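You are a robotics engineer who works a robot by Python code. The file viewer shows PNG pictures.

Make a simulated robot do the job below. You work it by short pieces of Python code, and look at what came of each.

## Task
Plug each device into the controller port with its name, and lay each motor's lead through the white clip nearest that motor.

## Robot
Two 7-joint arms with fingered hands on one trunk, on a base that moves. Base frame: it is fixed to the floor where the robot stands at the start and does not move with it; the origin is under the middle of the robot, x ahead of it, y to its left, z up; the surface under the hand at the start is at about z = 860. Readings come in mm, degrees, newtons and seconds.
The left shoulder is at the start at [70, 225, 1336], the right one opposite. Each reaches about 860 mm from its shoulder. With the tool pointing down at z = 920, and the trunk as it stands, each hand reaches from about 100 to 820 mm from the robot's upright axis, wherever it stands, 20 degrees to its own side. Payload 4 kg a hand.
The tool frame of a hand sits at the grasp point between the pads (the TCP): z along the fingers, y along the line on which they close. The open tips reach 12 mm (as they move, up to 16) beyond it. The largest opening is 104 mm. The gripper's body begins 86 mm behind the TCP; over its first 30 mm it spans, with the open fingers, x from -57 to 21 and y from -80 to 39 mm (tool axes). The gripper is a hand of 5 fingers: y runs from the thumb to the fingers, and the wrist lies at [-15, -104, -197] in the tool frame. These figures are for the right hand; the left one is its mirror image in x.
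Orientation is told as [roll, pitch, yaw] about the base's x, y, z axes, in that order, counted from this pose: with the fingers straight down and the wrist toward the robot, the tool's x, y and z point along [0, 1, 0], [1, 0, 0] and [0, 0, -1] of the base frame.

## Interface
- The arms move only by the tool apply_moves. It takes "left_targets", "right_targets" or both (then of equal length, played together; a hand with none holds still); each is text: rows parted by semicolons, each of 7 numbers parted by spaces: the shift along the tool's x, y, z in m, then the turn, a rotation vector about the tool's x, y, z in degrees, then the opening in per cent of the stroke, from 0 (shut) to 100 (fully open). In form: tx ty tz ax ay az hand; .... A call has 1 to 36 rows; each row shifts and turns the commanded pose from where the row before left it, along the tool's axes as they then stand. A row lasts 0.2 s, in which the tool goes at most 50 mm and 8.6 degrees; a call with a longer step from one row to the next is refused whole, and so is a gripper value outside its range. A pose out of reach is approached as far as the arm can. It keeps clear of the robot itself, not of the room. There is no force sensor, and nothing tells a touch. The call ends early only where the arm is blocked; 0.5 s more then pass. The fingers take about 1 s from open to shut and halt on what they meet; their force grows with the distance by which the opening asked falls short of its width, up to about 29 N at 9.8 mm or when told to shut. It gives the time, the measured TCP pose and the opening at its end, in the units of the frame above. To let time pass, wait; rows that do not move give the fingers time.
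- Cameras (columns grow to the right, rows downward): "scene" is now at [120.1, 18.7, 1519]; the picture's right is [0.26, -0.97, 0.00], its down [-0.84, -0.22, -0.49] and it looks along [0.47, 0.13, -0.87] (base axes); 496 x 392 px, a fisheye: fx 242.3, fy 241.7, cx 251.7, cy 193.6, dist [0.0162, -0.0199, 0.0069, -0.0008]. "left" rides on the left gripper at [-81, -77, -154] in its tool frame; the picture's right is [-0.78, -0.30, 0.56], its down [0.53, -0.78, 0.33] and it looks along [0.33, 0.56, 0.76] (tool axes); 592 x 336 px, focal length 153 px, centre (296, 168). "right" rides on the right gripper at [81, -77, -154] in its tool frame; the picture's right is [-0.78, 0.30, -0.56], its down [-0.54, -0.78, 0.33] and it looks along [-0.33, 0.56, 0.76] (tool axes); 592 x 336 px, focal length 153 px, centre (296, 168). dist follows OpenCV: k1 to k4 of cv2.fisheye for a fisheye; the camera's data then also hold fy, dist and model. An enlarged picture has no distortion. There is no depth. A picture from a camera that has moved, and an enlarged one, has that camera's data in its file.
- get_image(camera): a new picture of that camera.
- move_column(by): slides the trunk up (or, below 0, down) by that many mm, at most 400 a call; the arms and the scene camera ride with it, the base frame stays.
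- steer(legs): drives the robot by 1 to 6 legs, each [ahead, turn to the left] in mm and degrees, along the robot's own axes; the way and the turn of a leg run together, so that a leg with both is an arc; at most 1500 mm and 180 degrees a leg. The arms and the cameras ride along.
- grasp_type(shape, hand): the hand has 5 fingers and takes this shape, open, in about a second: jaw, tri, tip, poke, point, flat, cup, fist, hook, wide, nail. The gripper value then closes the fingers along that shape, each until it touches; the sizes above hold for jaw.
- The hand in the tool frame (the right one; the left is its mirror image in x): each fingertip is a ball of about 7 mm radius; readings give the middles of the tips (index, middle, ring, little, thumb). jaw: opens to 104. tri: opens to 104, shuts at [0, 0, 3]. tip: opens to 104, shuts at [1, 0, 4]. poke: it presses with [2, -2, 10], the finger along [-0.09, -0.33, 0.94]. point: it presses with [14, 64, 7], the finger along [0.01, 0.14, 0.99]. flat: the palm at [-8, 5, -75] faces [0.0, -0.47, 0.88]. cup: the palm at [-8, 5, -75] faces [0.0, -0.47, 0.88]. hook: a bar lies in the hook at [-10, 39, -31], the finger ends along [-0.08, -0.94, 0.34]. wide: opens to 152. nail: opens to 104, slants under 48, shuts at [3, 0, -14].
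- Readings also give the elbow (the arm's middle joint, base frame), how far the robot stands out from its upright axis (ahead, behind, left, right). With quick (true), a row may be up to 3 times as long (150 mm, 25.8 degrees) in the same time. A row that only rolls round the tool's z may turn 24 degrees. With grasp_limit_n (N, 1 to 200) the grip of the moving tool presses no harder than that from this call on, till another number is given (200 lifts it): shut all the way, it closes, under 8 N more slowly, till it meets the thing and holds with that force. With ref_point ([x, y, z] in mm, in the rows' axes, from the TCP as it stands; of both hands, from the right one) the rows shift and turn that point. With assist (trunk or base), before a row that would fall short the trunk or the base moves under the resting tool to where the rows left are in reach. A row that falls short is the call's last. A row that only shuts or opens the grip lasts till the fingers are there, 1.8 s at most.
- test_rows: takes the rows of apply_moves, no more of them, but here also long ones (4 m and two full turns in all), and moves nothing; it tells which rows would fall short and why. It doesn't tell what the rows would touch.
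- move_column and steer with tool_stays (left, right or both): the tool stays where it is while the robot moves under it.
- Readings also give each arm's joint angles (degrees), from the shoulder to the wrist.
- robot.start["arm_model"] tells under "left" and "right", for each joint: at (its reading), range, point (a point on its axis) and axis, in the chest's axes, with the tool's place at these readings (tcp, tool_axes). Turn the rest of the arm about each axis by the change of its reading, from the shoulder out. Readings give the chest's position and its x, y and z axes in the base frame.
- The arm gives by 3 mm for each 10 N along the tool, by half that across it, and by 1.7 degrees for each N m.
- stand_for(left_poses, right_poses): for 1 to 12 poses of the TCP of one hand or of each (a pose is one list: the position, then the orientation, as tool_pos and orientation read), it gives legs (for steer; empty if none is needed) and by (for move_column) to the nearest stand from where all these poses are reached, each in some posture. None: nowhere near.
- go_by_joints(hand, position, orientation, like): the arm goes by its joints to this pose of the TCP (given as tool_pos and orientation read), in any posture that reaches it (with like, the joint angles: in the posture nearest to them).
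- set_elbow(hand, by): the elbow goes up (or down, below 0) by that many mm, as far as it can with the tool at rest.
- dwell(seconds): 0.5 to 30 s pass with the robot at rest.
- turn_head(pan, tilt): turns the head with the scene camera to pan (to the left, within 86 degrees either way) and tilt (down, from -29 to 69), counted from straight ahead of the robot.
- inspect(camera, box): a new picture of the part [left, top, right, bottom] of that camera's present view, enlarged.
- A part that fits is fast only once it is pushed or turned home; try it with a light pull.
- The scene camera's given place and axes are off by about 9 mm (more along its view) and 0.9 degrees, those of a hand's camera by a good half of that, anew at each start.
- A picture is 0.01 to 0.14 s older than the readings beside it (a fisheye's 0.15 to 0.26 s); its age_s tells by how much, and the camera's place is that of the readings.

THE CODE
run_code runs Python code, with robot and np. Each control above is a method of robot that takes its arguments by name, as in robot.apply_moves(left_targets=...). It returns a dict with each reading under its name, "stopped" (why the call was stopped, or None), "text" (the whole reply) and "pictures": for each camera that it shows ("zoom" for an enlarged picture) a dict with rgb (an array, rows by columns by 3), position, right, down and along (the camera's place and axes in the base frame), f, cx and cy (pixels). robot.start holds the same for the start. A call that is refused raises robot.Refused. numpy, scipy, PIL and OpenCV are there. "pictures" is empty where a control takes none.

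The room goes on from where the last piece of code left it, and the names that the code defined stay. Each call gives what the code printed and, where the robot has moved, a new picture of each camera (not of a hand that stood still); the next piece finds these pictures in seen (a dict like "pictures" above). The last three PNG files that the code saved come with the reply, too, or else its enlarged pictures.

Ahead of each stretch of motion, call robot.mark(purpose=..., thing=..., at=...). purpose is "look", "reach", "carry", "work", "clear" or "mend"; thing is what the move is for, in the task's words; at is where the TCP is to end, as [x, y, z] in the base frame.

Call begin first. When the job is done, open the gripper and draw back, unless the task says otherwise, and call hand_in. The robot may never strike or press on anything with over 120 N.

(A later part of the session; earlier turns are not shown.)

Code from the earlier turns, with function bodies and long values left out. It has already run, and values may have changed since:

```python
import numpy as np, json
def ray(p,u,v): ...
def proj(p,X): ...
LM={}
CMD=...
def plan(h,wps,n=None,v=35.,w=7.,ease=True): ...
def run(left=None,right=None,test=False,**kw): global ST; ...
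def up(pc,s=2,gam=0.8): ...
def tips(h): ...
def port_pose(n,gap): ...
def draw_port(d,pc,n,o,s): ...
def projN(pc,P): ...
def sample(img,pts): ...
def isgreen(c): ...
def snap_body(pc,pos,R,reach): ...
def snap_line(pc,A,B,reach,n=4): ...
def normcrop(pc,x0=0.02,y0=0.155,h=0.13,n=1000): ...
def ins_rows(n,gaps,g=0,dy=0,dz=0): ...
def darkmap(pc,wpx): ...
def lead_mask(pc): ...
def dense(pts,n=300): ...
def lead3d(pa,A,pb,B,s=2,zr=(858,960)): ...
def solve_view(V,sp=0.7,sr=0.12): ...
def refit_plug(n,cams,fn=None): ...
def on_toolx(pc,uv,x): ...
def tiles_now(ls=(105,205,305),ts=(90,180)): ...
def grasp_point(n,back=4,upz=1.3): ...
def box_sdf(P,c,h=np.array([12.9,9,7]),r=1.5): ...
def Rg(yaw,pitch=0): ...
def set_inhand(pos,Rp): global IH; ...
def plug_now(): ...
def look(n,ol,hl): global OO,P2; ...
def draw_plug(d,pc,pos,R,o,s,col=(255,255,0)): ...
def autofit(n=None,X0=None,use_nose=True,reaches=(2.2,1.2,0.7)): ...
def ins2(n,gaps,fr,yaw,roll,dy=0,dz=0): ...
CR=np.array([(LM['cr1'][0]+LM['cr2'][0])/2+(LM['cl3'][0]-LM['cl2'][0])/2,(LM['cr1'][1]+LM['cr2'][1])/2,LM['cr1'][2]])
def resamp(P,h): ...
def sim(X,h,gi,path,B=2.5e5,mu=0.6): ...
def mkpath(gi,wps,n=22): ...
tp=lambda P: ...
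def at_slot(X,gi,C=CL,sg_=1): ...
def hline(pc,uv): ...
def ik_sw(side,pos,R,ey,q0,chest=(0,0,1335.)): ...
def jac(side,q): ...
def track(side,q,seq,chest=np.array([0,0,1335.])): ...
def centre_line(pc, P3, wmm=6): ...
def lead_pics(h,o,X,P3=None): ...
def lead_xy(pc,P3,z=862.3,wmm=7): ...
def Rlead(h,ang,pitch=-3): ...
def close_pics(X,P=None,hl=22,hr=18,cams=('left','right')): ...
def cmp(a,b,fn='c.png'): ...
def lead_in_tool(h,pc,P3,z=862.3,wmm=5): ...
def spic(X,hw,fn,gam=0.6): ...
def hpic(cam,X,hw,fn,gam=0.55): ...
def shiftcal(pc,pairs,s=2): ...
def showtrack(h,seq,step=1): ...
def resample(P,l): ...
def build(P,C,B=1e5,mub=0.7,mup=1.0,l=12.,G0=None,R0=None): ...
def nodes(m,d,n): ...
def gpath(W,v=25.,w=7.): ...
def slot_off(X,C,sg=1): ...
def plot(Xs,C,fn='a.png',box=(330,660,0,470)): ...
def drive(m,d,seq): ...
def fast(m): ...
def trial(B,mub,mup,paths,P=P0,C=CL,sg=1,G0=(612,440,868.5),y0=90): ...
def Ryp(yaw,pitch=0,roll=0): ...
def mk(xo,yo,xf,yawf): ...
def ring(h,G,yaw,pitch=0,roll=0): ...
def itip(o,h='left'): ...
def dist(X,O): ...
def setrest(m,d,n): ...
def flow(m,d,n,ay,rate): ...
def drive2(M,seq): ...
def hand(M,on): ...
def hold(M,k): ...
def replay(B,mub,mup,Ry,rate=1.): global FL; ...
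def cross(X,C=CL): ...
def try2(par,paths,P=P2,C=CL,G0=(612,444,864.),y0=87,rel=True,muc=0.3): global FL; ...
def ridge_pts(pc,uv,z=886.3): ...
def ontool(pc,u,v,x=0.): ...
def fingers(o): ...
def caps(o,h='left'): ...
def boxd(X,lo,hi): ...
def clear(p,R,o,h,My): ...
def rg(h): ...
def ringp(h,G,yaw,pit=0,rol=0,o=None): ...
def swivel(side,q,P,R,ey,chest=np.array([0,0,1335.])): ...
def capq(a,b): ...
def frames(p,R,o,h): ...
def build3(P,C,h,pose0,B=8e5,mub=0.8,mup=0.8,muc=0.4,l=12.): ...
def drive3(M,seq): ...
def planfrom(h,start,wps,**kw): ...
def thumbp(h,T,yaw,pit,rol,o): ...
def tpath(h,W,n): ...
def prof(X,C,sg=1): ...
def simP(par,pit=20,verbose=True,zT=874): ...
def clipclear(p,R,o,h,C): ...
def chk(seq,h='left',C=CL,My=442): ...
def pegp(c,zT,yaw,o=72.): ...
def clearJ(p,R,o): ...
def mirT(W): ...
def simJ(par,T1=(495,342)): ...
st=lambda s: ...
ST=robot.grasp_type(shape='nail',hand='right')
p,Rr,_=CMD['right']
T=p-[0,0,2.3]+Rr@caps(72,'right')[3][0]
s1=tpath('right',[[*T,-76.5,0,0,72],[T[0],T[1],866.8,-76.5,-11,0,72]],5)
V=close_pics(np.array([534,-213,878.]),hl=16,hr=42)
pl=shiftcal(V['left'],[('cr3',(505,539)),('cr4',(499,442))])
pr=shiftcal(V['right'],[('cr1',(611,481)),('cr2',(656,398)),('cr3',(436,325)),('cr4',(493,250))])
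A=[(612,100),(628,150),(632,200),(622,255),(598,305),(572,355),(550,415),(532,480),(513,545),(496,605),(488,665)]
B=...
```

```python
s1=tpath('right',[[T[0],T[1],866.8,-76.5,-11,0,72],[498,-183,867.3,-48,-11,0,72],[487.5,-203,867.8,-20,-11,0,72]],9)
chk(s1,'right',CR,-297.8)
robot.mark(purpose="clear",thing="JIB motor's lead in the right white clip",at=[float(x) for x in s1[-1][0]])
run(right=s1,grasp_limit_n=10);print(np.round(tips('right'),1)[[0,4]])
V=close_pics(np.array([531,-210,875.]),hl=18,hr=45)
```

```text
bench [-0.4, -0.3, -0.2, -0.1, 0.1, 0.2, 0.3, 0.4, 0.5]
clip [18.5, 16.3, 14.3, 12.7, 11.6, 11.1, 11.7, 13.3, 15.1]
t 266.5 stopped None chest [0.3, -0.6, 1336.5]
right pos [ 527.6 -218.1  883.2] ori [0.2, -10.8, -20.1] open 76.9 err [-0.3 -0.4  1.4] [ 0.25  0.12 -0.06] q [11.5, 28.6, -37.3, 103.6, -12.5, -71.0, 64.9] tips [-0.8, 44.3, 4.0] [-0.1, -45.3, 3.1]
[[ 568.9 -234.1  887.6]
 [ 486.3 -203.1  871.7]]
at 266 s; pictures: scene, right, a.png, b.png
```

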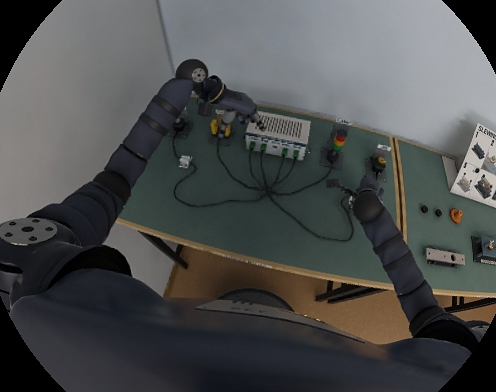

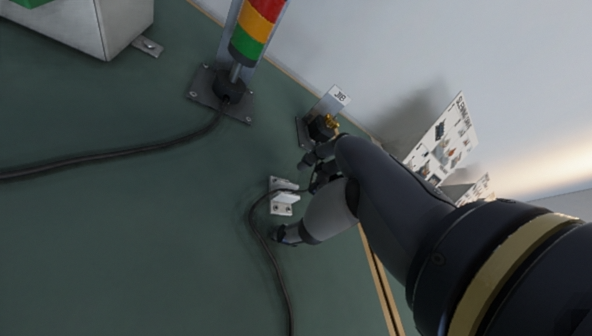

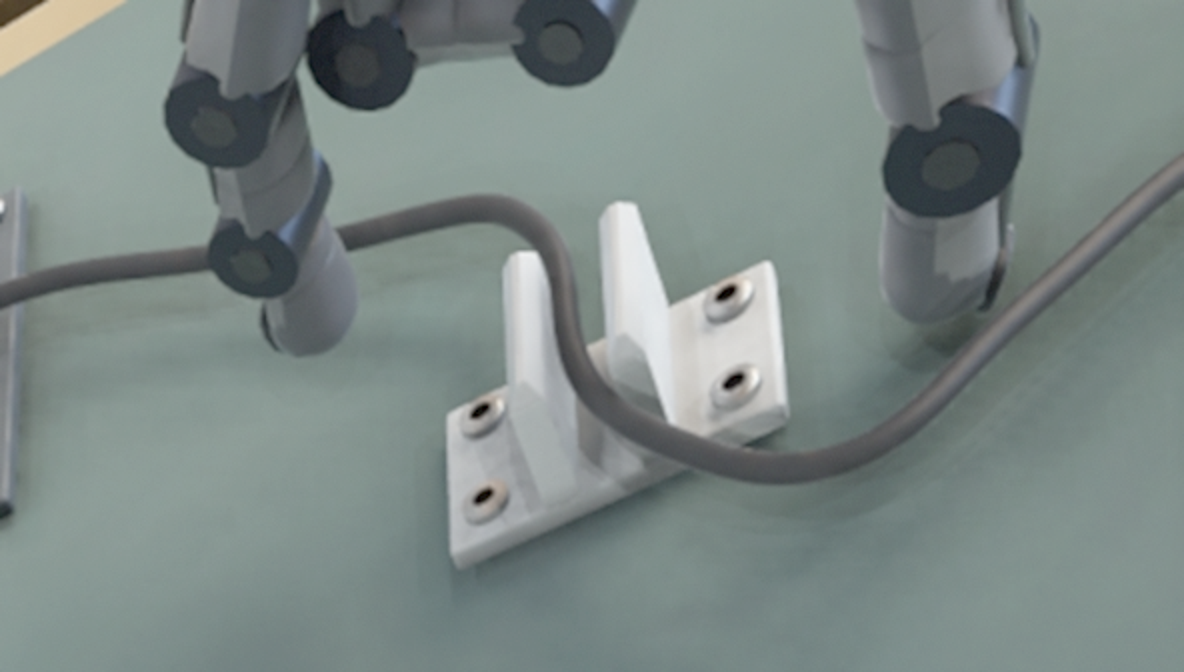

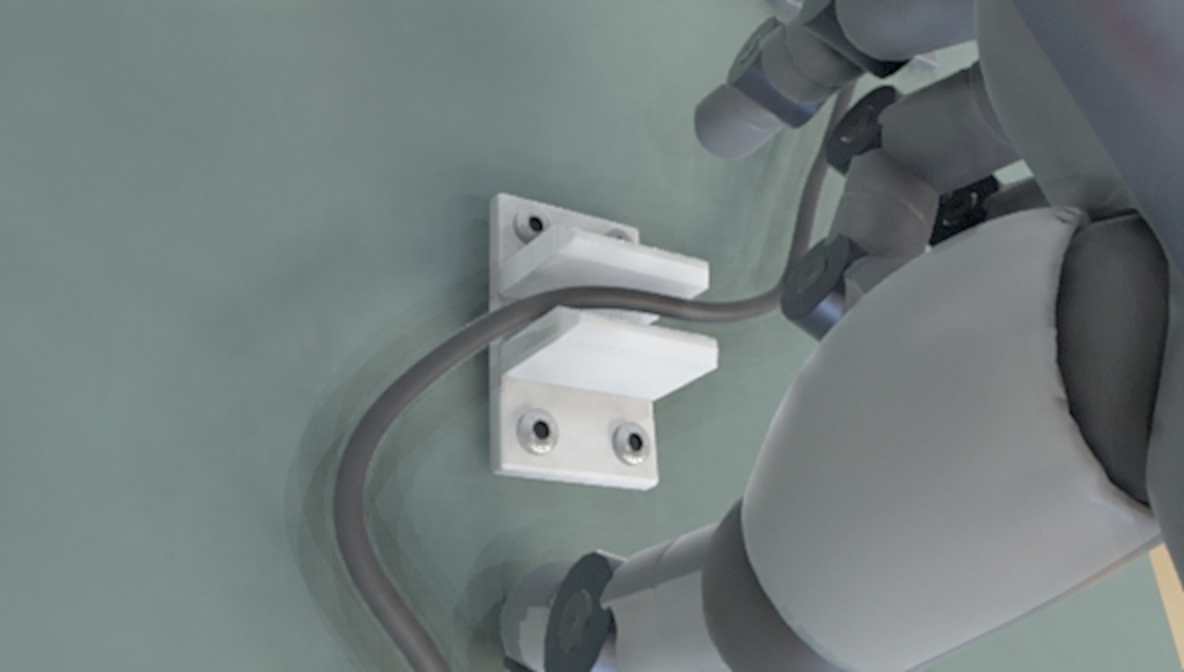

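```python
pl=shiftcal(V['left'],[('cr3',(486,499)),('cr4',(482,414)),('cr1',(736,385)),('cr2',(728,297))])
pr=shiftcal(V['right'],[('cr1',(540,430)),('cr2',(634,442)),('cr3',(535,223))])
A=[(345,238),(420,218),(480,207),(525,218),(555,255),(566,310),(580,370),(610,410),(660,438),(720,460),(780,468),(850,455),(910,415),(980,350)]
B=[(805,230),(790,280),(755,306),(710,312),(660,305),(610,297),(560,299),(510,318),(450,352),(395,398),(358,455),(349,510),(365,570),(420,650)]
np.set_printoptions(suppress=True,precision=1,linewidth=160)
print(lead3d(pl,A,pr,B,zr=(858,900)))
print(lead3d(pr,B,pl,A,zr=(858,900)))
print({k:np.round(LM[k],1) for k in LM if k.startswith('cr')}, CR)
V=close_pics(np.r_[CR[:2],872],hl=22,hr=34)
spic(np.r_[CR[:2],872],45,'c.png')
```

```text
shift [[4.7, 0.2], [4.4, 0.3], [5.6, -0.1], [5.4, -0.0]]
shift [[2.9, -4.7], [2.2, -4.5], [2.6, -5.7]]
[[ 574.3 -280.1  863.5   14. ]
 [ 558.9 -262.3  872.5    0.2]
 [ 549.2 -256.   873.8    0.3]
 [ 542.3 -247.5  874.5    0.1]
 [ 538.  -235.   875.5    0.4]
 [ 536.8 -222.5  875.5    0.3]
 [ 535.  -207.4  876.8    0.3]
 [ 531.2 -196.7  876.8    0.2]
 [ 524.7 -186.9  876.8    0.6]
 [ 517.1 -177.8  876.8    0.3]
 [ 509.7 -172.1  876.2    0.5]
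 [ 501.2 -170.4  875.     0.2]
 [ 493.5 -172.3  875.5    0.1]
 [ 484.6 -179.8  874.2    0.1]]
[[ 561.4 -262.6  873.     0.1]
 [ 548.6 -255.3  874.     0.4]
 [ 541.  -244.7  874.8    0.4]
 [ 537.8 -233.6  875.     0.3]
 [ 536.7 -222.2  875.8    0.3]
 [ 535.4 -211.   877.2    0.4]
 [ 533.3 -201.5  877.2    0.6]
 [ 528.9 -193.   876.5    0.2]
 [ 521.8 -183.   877.     0.6]
 [ 514.2 -175.2  876.8    0.7]
 [ 506.4 -170.9  875.8    0.1]
 [ 499.6 -170.6  874.8    0.2]
 [ 492.4 -172.9  875.2    0.4]
 [ 483.9 -182.4  871.5    4. ]]
{'cr1': array([ 516.3, -204. ,  866.1]), 'cr2': array([ 516.4, -222. ,  866.1]), 'cr3': array([ 552. , -204. ,  866.1]), 'cr4': array([ 552.1, -222. ,  866.1])} [ 534.2 -213.   866.1]
at 266 s; pictures: a.png, b.png, c.png
```

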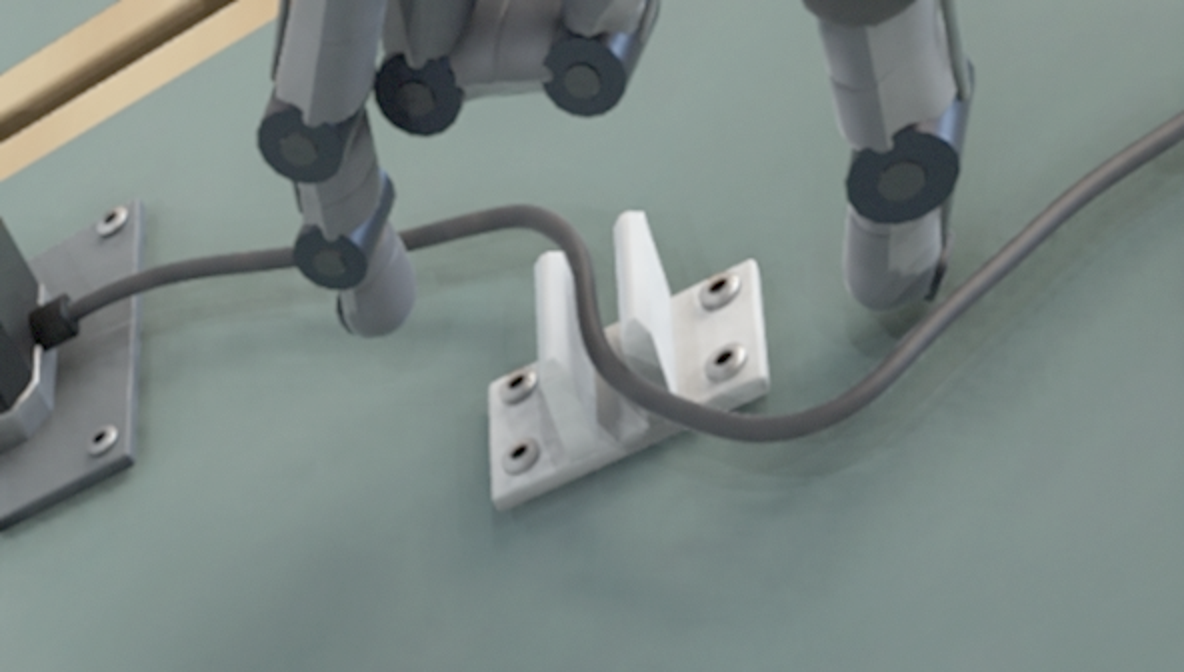

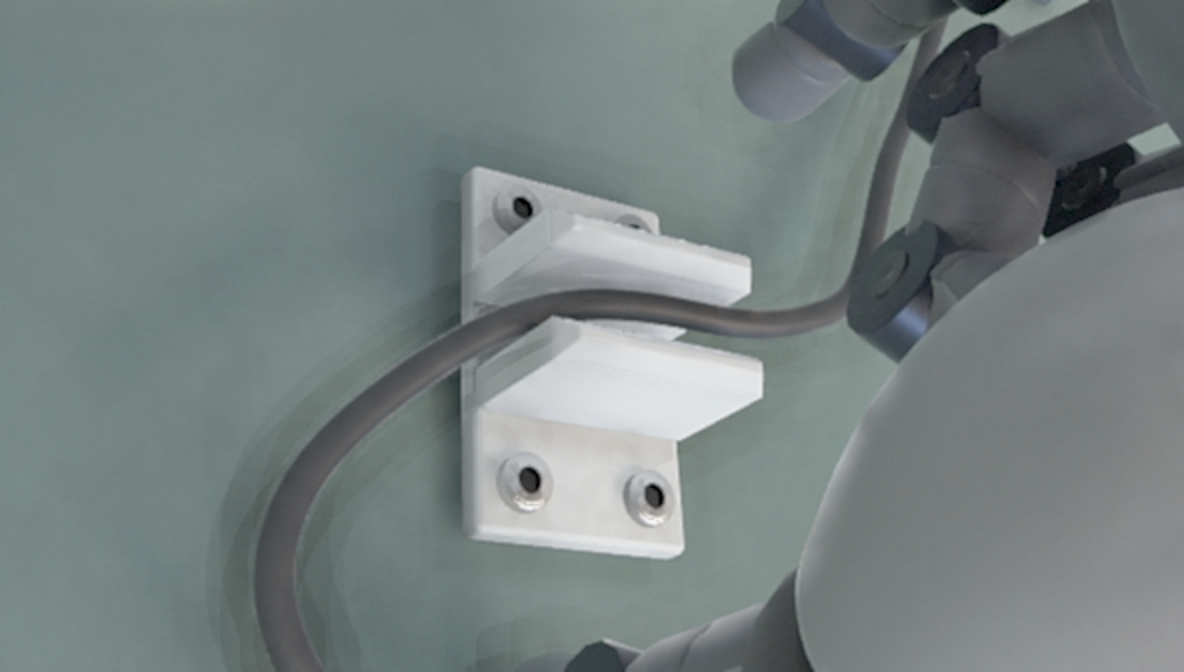

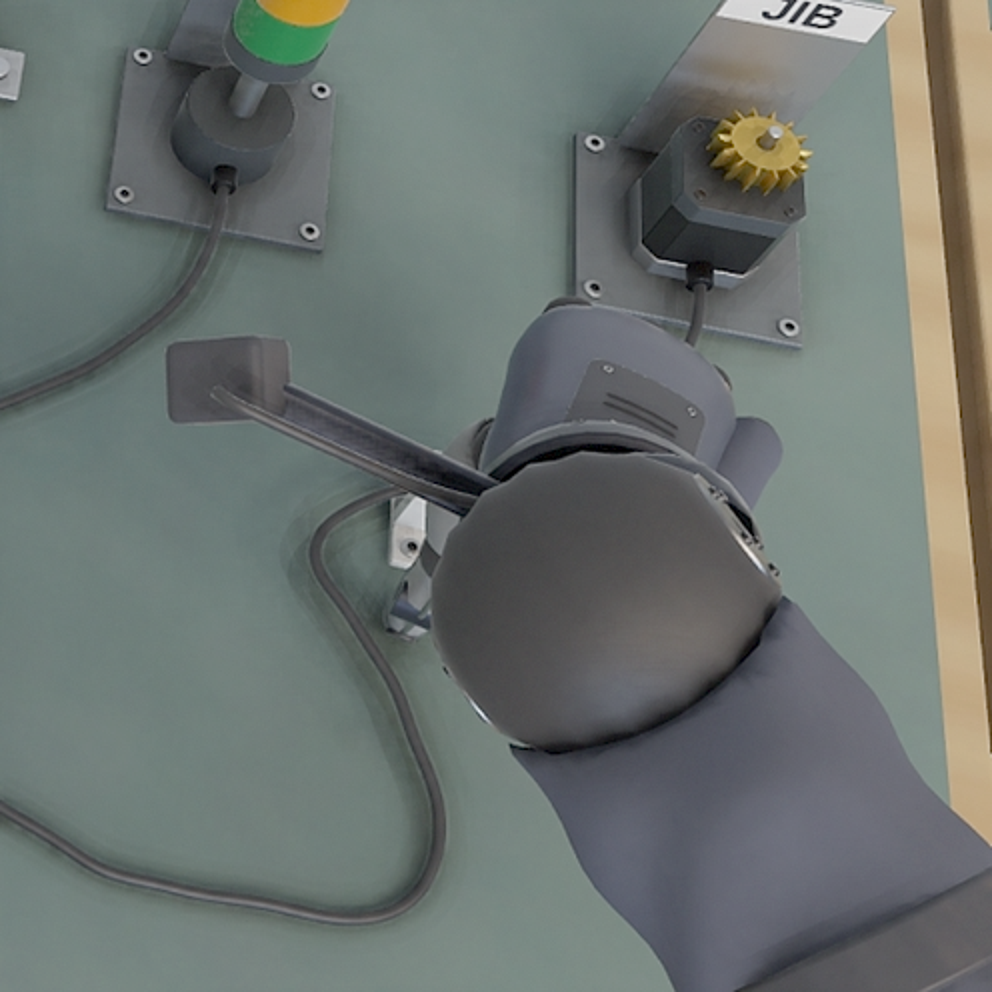

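```python
print(np.round(ST['right_fingertips'],1))
S=np.array([540.8,-244.2]);N=np.array([522.0,-183.3])
mid=(S+N)/2;yaw=np.degrees(np.arctan2(*(S-N)[::-1]));print(mid,yaw,np.linalg.norm(S-N))
Rp=Ryp(yaw)
p0=CMD['right'][0]
seq=plan('right',[(p0+[0,0,14],Ryp(-20,-7),72),([mid[0]-2,mid[1]-1,906],Ryp(-30,-1),68),([mid[0]-2,mid[1],904],Ryp(-58),54),([mid[0]-2,mid[1],896],Rp,47)],v=25,w=7.5)
print(len(seq));run(right=seq,test=True)
chk(seq,'right',CR,-297.8)
```

```text
[[ -0.8  44.3   4. ]
 [ -9.6  -3.9 -47. ]
 [-25.5  -6.8 -54.9]
 [-35.5  -8.3 -62. ]
 [ -0.1 -45.3   3.1]]
[ 531.4 -213.8] -72.84439686945407 63.73578272838575
11
every row is in reach
right fingertips at the last pose, as now bent (base frame): [[543.0, -255.0, 893.0], [520.0, -212.0, 944.0], [504.0, -214.0, 952.0], [494.0, -216.0, 959.0], [517.0, -170.0, 893.0]]
bench [16.4, 25.0, 32.3, 35.5, 37.8, 40.0, 41.8, 43.0, 42.7, 41.3, 40.0]
clip [21.7, 22.9, 23.5, 22.6, 22.3, 22.4, 22.9, 23.5, 23.2, 22.0, 20.8]
at 266 s; pictures: scene
```

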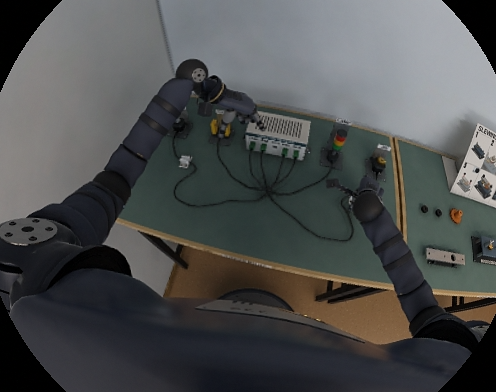

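```python
out=showtrack('right',seq,2)
```

```text
0 [ 528. -218.  895.] [ 14.  29. -36. 105.  -7. -75.  62.] el [ 154. -374. 1053.] wr [ 401. -188. 1077.]
2 [ 529. -215.  906.] [ 17.  25. -34. 103.  -5. -85.  63.] el [ 174. -353. 1049.] wr [ 424. -176. 1099.]
4 [ 529. -214.  906.] [ 18.  20. -33. 100.  -9. -93.  70.] el [ 185. -326. 1042.] wr [ 438. -157. 1102.]
6 [ 529. -214.  905.] [  20.   15.  -32.   96.  -14. -100.   78.] el [ 195. -299. 1038.] wr [ 454. -139. 1102.]
8 [ 529. -214.  902.] [  22.   11.  -30.   91.  -18. -105.   85.] el [ 206. -276. 1038.] wr [ 471. -126. 1099.]
10 [ 529. -214.  896.] [  23.    8.  -28.   87.  -21. -108.   91.] el [ 213. -259. 1039.] wr [ 484. -118. 1093.]
at 266 s; pictures: none, as the robot has not moved
```

```python
robot.mark(purpose='reach',thing="JIB motor's lead at the white clip",at=[531,-214,896])
run(right=seq,grasp_limit_n=8)
T=np.array(tips('right'));print(np.round(T[[0,4]],1), np.round(ST['right_fingertips'],1)[[0,4]])
V=close_pics(np.r_[CR[:2],882],hl=22,hr=36)
spic(np.r_[CR[:2],876],40,'c.png')
```

```text
t 269.2 stopped None chest [0.1, 0.1, 1336.3]
right pos [ 529.8 -213.5  896.7] ori [-0.1, 0.3, -73.1] open 51.7 err [0.4 0.2 0.7] [ 0.3  0.2 -0.3] q [22.7, 7.2, -27.9, 87.0, -21.2, -107.8, 90.3] tips [1.2, 30.2, -11.6] [0.3, -32.5, -11.0]
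[[ 539.8 -242.1  908.1]
 [ 520.7 -182.4  907.9]] [[  1.2  30.2 -11.6]
 [  0.3 -32.5 -11. ]]
at 269 s; pictures: scene, right, a.png, b.png, c.png
```

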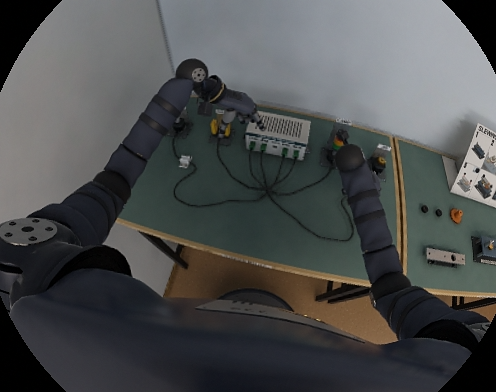

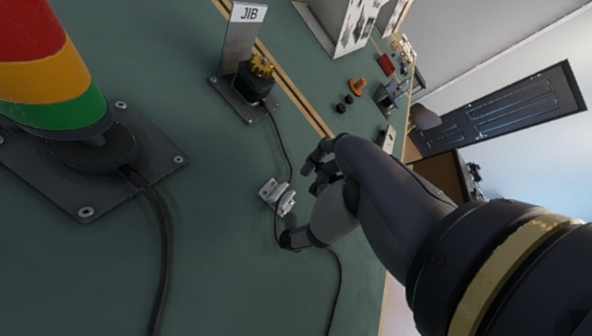

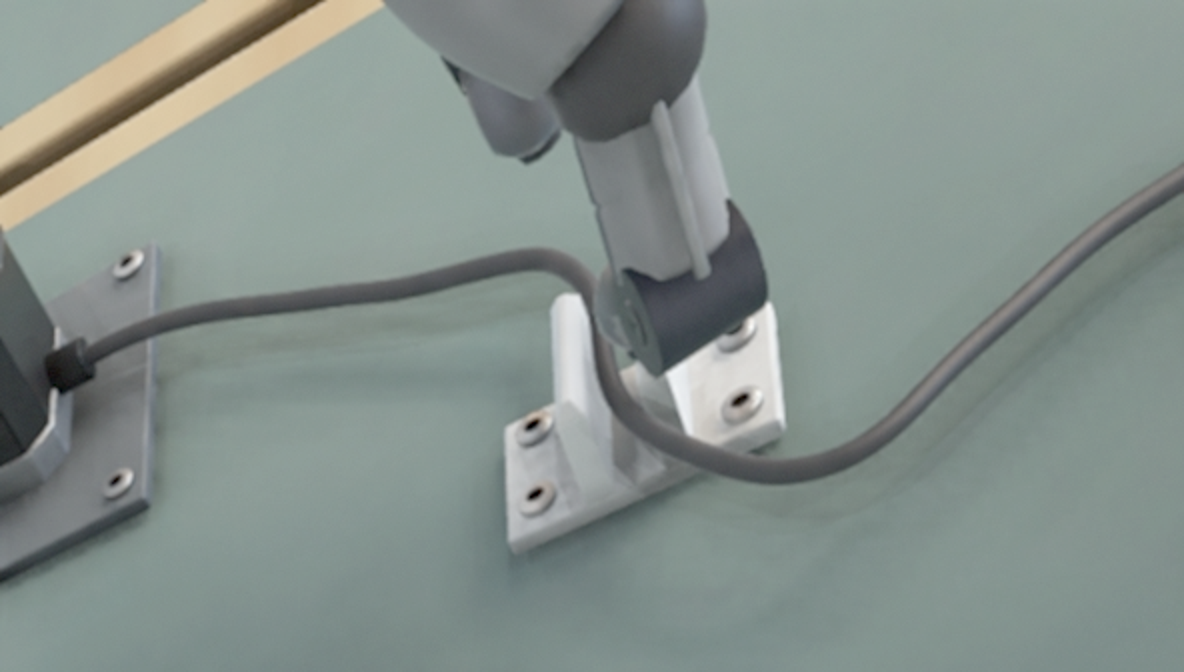

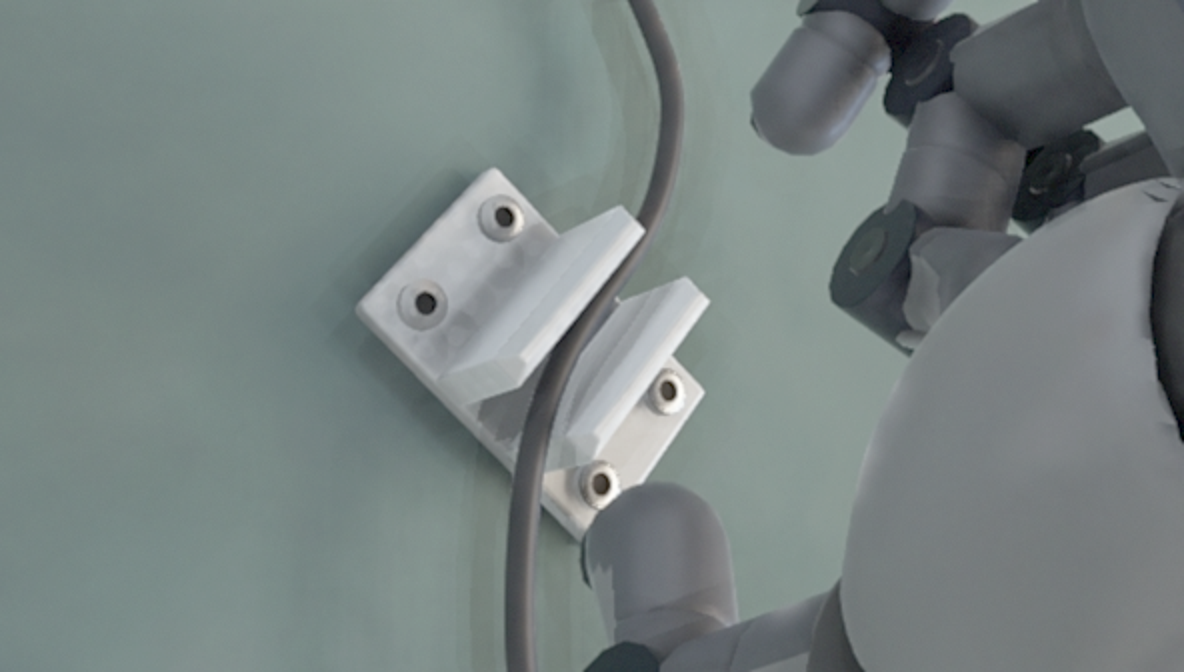

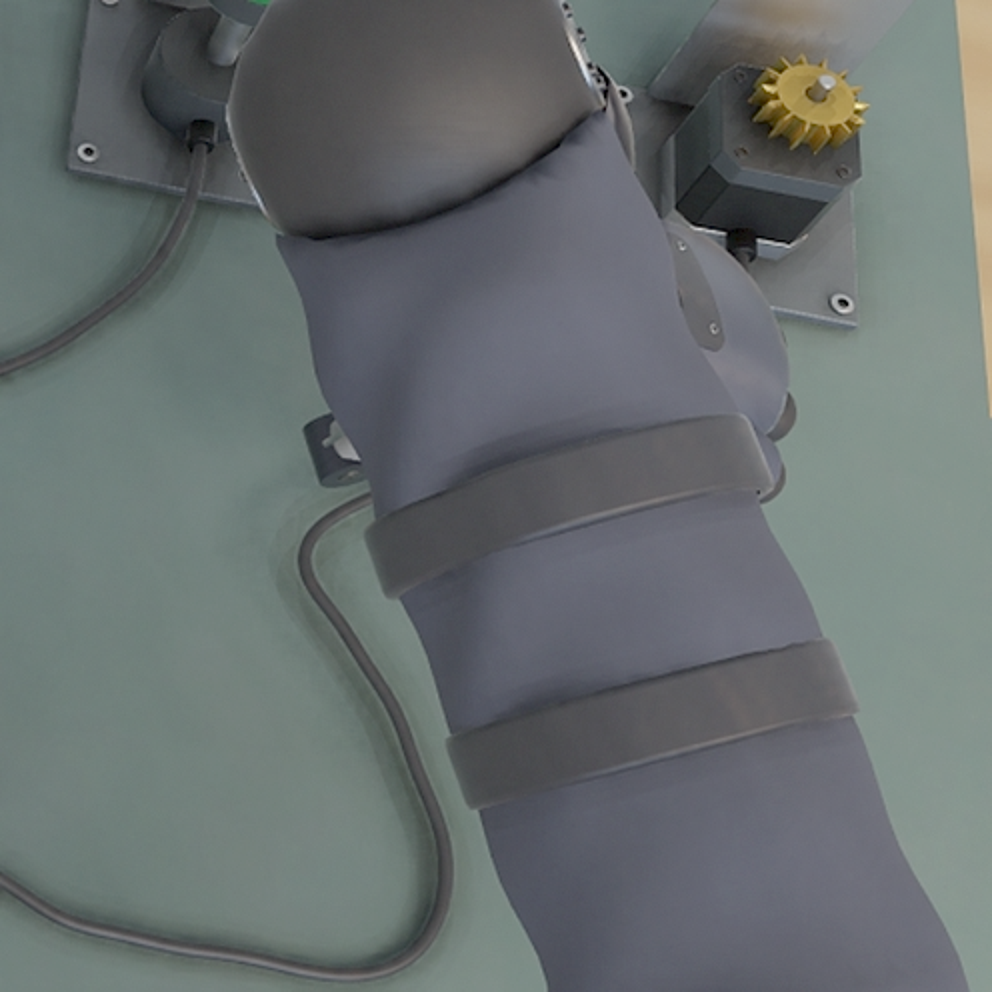

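```python
pl=shiftcal(V['left'],[('cr3',(538,497)),('cr4',(534,426)),('cr1',(741,402))])
pr=shiftcal(V['right'],[('cr3',(425,303)),('cr4',(503,217)),('cr1',(600,485)),('cr2',(668,391))])
def tri2(pa,a,pb,b):
    o1,d1=ray(pa,a[0]/2,a[1]/2);o2,d2=ray(pb,b[0]/2,b[1]/2)
    t=np.linalg.lstsq(np.c_[d1,-d2],o2-o1,rcond=None)[0];p=o1+t[0]*d1;q=o2+t[1]*d2;return (p+q)/2,np.linalg.norm(p-q)
print('index tip',tri2(pl,(520,118),pr,(803,103)))
print('index nail',tri2(pl,(540,152),pr,(757,125)))
for nm,P in (('idx',T[0]),('th',T[4])):
    print(nm,P.round(1),(proj(pl,P)*2).round(),(proj(pr,P)*2).round())
for nm,pc,fn in (('l',pl,'a.png'),('r',pr,'b.png')):
    im,d=up(pc,2,0.55)
    for P in (T[0],T[4]):
        L=np.array([P+[0,0,-k] for k in (0,10,20,T[0][2]-876)])
        uv=projN(pc,L)*2;d.line([tuple(a) for a in uv],fill=(255,255,0))
        for a in (uv[0],uv[-1]): d.ellipse([a[0]-3,a[1]-3,a[0]+3,a[1]+3],outline=(255,0,0))
    im.save(fn)
```

```text
shift [[4.6, -0.4], [4.0, -1.1], [4.6, -1.5]]
shift [[2.0, -4.8], [1.2, -4.0], [2.1, -4.4], [1.9, -3.9]]
index tip (array([ 540.4, -242.4,  907.8]), np.float64(1.0193644979175192))
index nail (array([ 540.1, -241.8,  899.8]), np.float64(1.5846401321377064))
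idx [ 539.8 -242.1  908.1] [524. 112.] [803. 107.]
th [ 520.7 -182.4  907.9] [653. 297.] [653. 576.]
at 269 s; pictures: a.png, b.png
```

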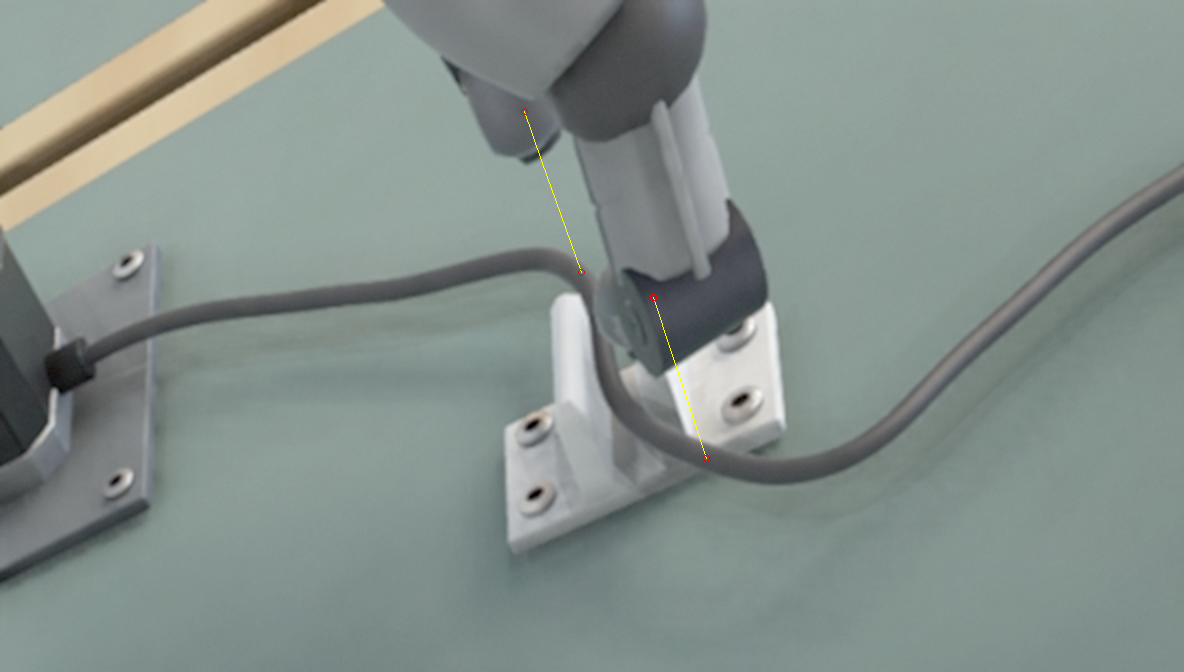

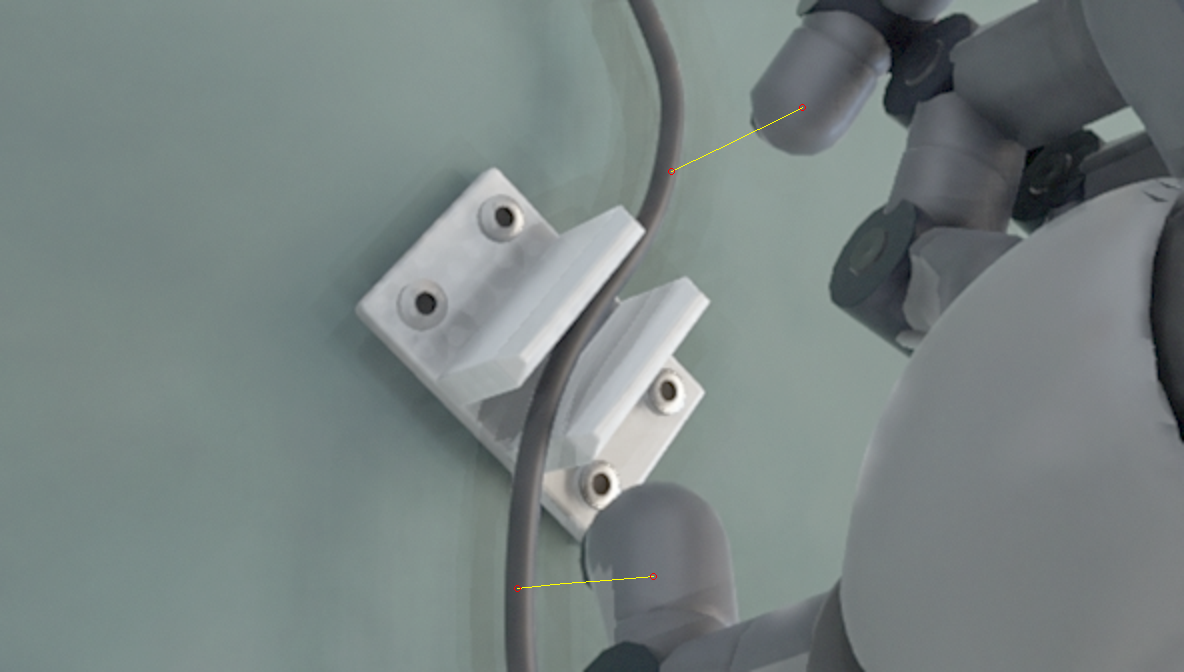

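```python
p=CMD['right'][0].copy();Rr=CMD['right'][1];g=CMD['right'][2]
robot.mark(purpose='work',thing="JIB motor's lead, pressed into the white clip",at=[530,-214,863])
seq=[(np.r_[p[0]+0.3,p[1],z],Rr,g) for z in (891,884,878,873,869,866,864,862.7)]
run(right=seq,grasp_limit_n=8)
T=np.array(tips('right'));print(np.round(T[[0,4]],1), np.round(ST['right_fingertips'],1)[[0,4]])
V=close_pics(np.r_[CR[:2],872],hl=22,hr=40)
```

```text
t 271.0 stopped None chest [0.0, -0.0, 1336.3]
right pos [ 529.6 -214.5  863.5] ori [-0.1, 0.3, -73.0] open 48.9 err [-0.1 -0.8  0.8] [ 0.3  0.2 -0.2] q [21.5, 6.5, -28.0, 82.1, -21.6, -102.6, 92.6] tips [1.0, 31.6, -13.3] [1.2, -31.9, -13.8]
[[ 539.8 -244.5  876.6]
 [ 521.5 -183.7  877.5]] [[  1.   31.6 -13.3]
 [  1.2 -31.9 -13.8]]
at 271 s; pictures: scene, right, a.png, b.png
```

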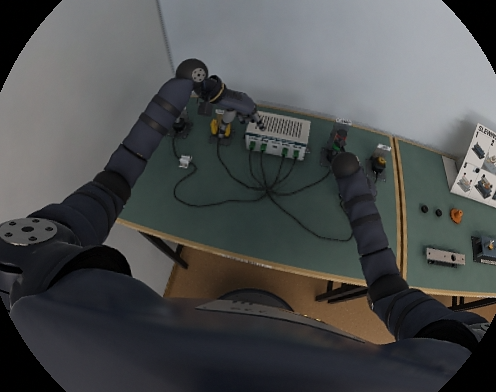

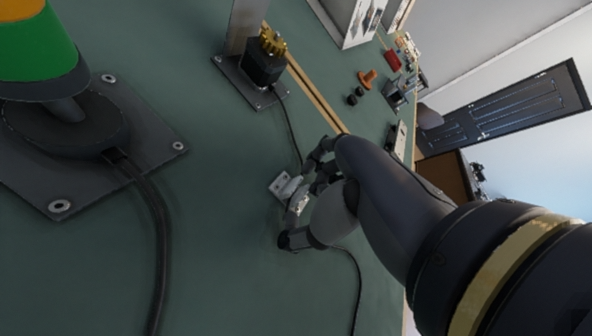

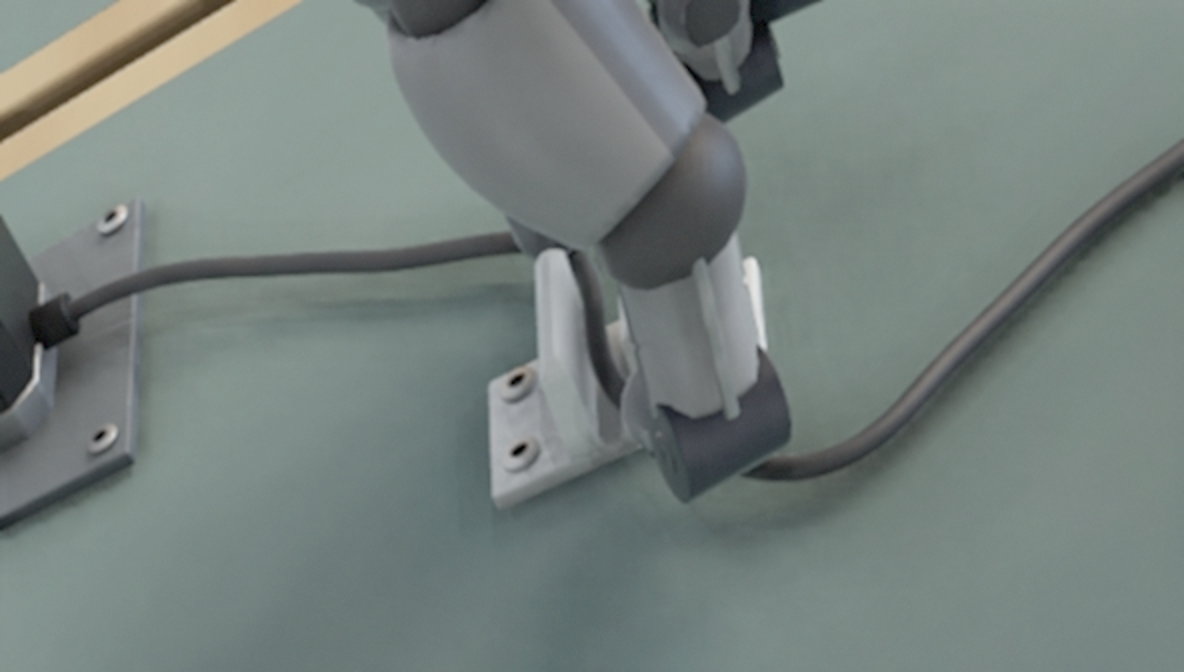

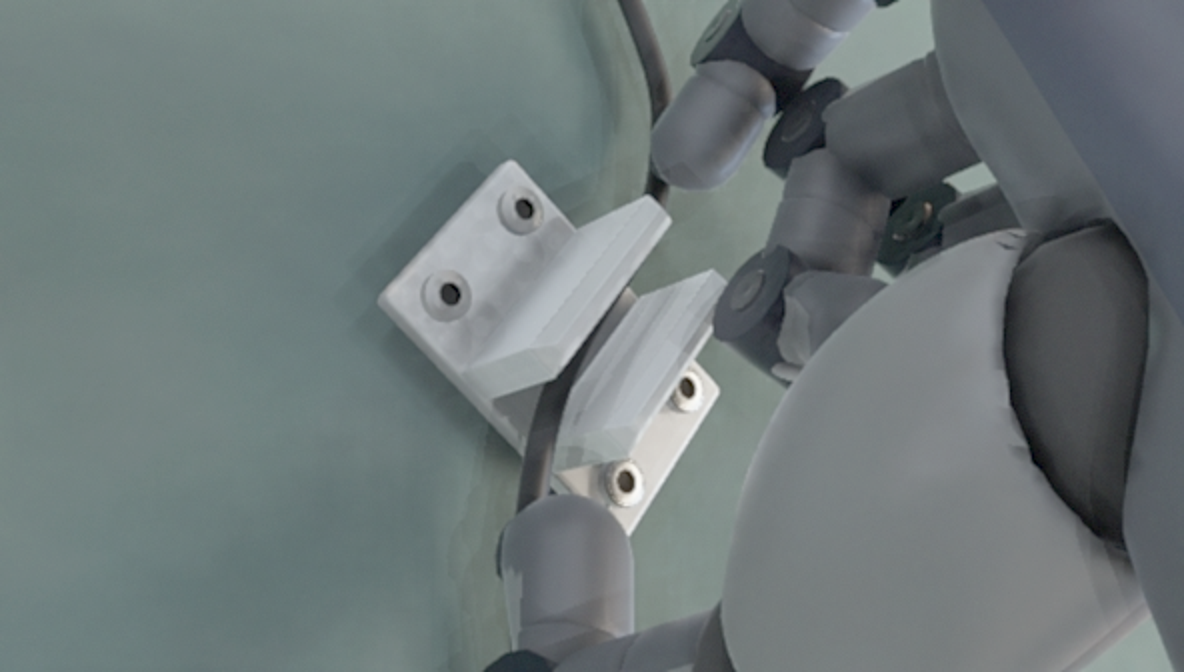

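```python
pl=shiftcal(V['left'],[('cr3',(520,453)),('cr4',(517,382))])
pr=shiftcal(V['right'],[('cr3',(449,294)),('cr4',(523,208)),('cr1',(625,483)),('cr2',(688,389))])
A=[(585,275),(592,305),(597,340),(605,370),(618,392)]
B=[(657,190),(640,245),(618,295),(590,335),(566,375),(548,415),(538,455),(532,500)]
print(lead3d(pl,A,pr,B,zr=(858,890)))
```

```text
shift [[3.6, -0.3], [3.5, -1.0]]
shift [[-1.6, -4.6], [-2.0, -4.5], [-1.0, -3.8], [-0.6, -3.4]]
[[ 538.2 -237.7  868.8    0.2]
 [ 536.3 -223.6  872.8    0.3]
 [ 535.6 -213.7  873.2    0.3]
 [ 534.7 -206.4  872.5    0.2]
 [ 533.2 -202.1  870.5    0.2]]
at 271 s; pictures: none, as the robot has not moved
```

```python
p=CMD['right'][0].copy()
seq=[(np.r_[p[0],p[1],z],Rr,g) for z in (861.2,860.1,859.5)]
run(right=seq,grasp_limit_n=8)
T=np.array(tips('right'));print(np.round(T[[0,4]],1), np.round(ST['right_fingertips'],1)[[0,4]])
V=close_pics(np.r_[CR[:2],872],hl=22,hr=40)
```

```text
t 271.9 stopped None chest [0.0, -0.0, 1336.3]
right pos [ 530.8 -214.4  860.3] ori [-0.1, 0.3, -73.0] open 48.9 err [ 1.1 -0.7  0.8] [ 0.3  0.2 -0.2] q [21.5, 6.4, -28.0, 81.5, -21.7, -102.1, 92.9] tips [1.0, 31.6, -13.3] [1.2, -31.9, -13.8]
[[ 541.  -244.4  873.4]
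 [ 522.7 -183.6  874.3]] [[  1.   31.6 -13.3]
 [  1.2 -31.9 -13.8]]
at 272 s; pictures: scene, right, a.png, b.png
```

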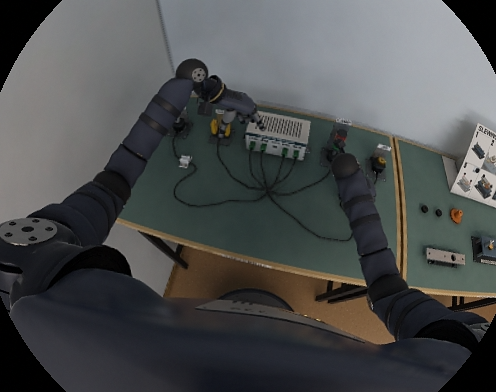

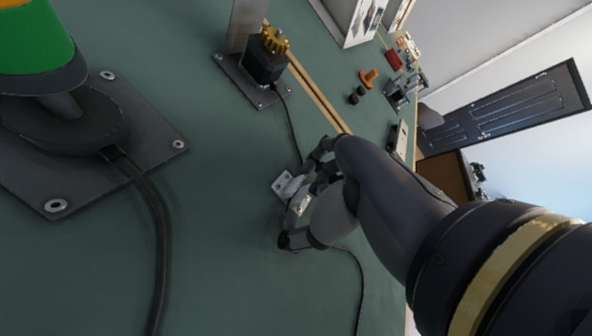

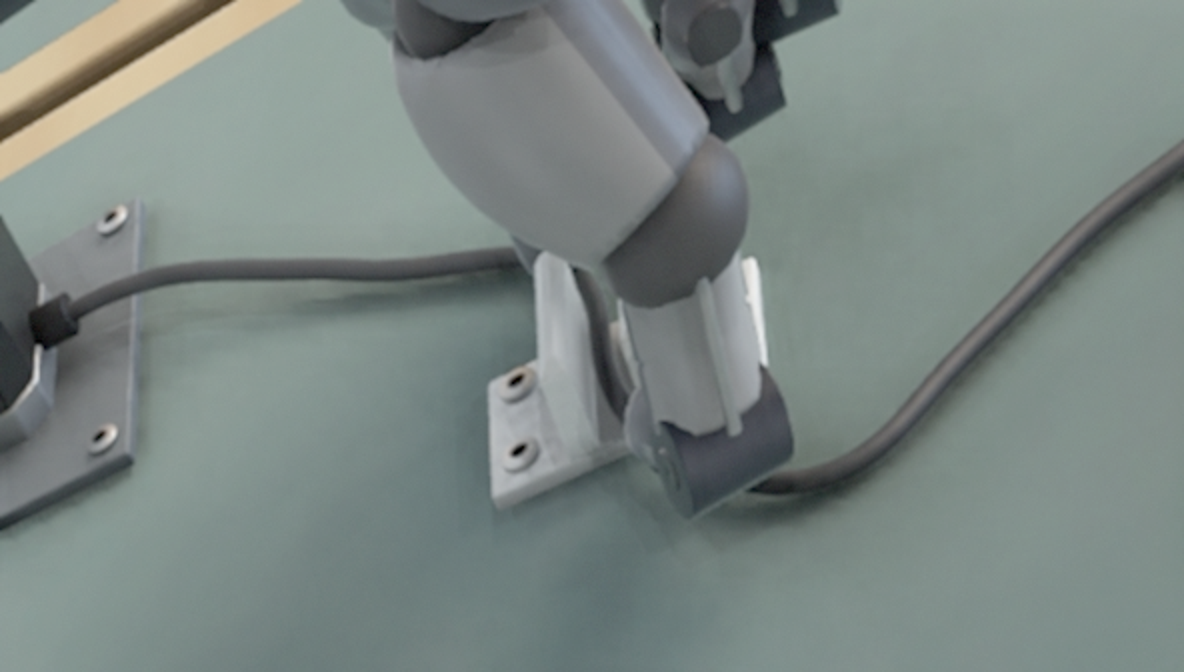

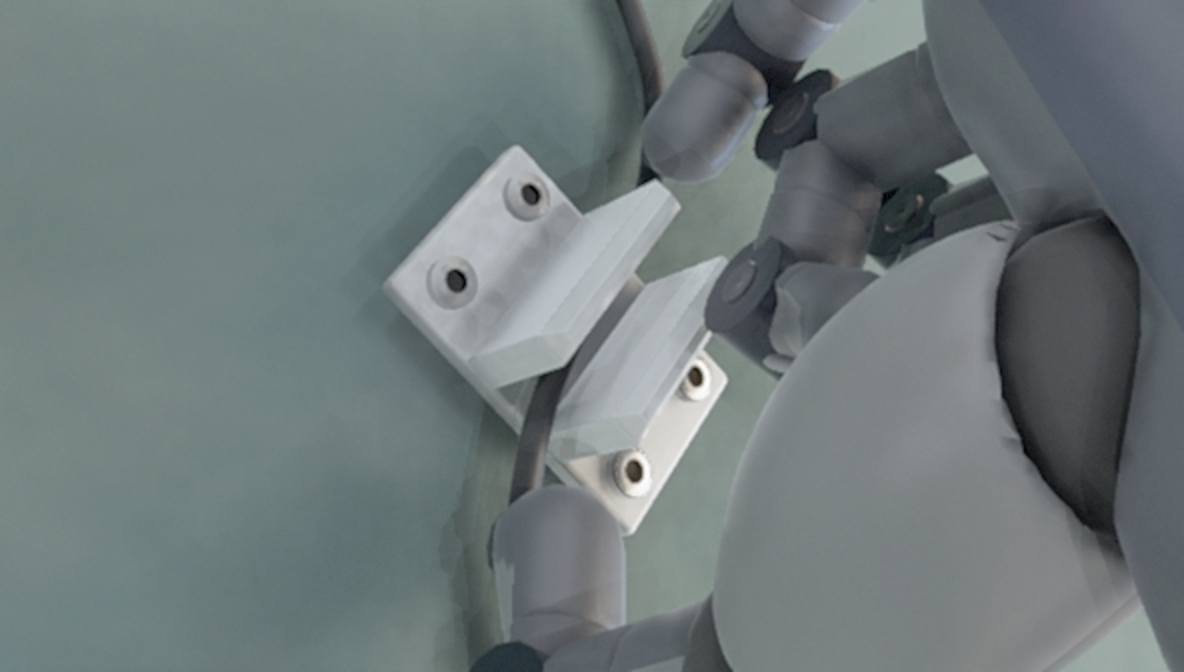

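```python
p=CMD['right'][0].copy()
robot.mark(purpose='clear',thing="JIB motor's lead",at=[530,-214,900])
seq=[(np.r_[p[0],p[1],z],Rr,g) for z in (862,866,872,880,890,900)]
run(right=seq)
V=close_pics(np.r_[CR[:2],872],hl=22,hr=40)
```

```text
t 273.4 stopped None chest [-0.1, 0.1, 1336.0]
right pos [ 529.5 -212.7  899.5] ori [-0.1, 0.3, -73.0] open 48.9 err [-0.2  1.1 -0.5] [ 0.3  0.2 -0.2] q [22.9, 7.5, -28.0, 87.6, -20.7, -108.3, 90.0] tips [1.0, 31.6, -13.3] [1.2, -31.9, -13.8]
at 273 s; pictures: scene, right, a.png, b.png
```

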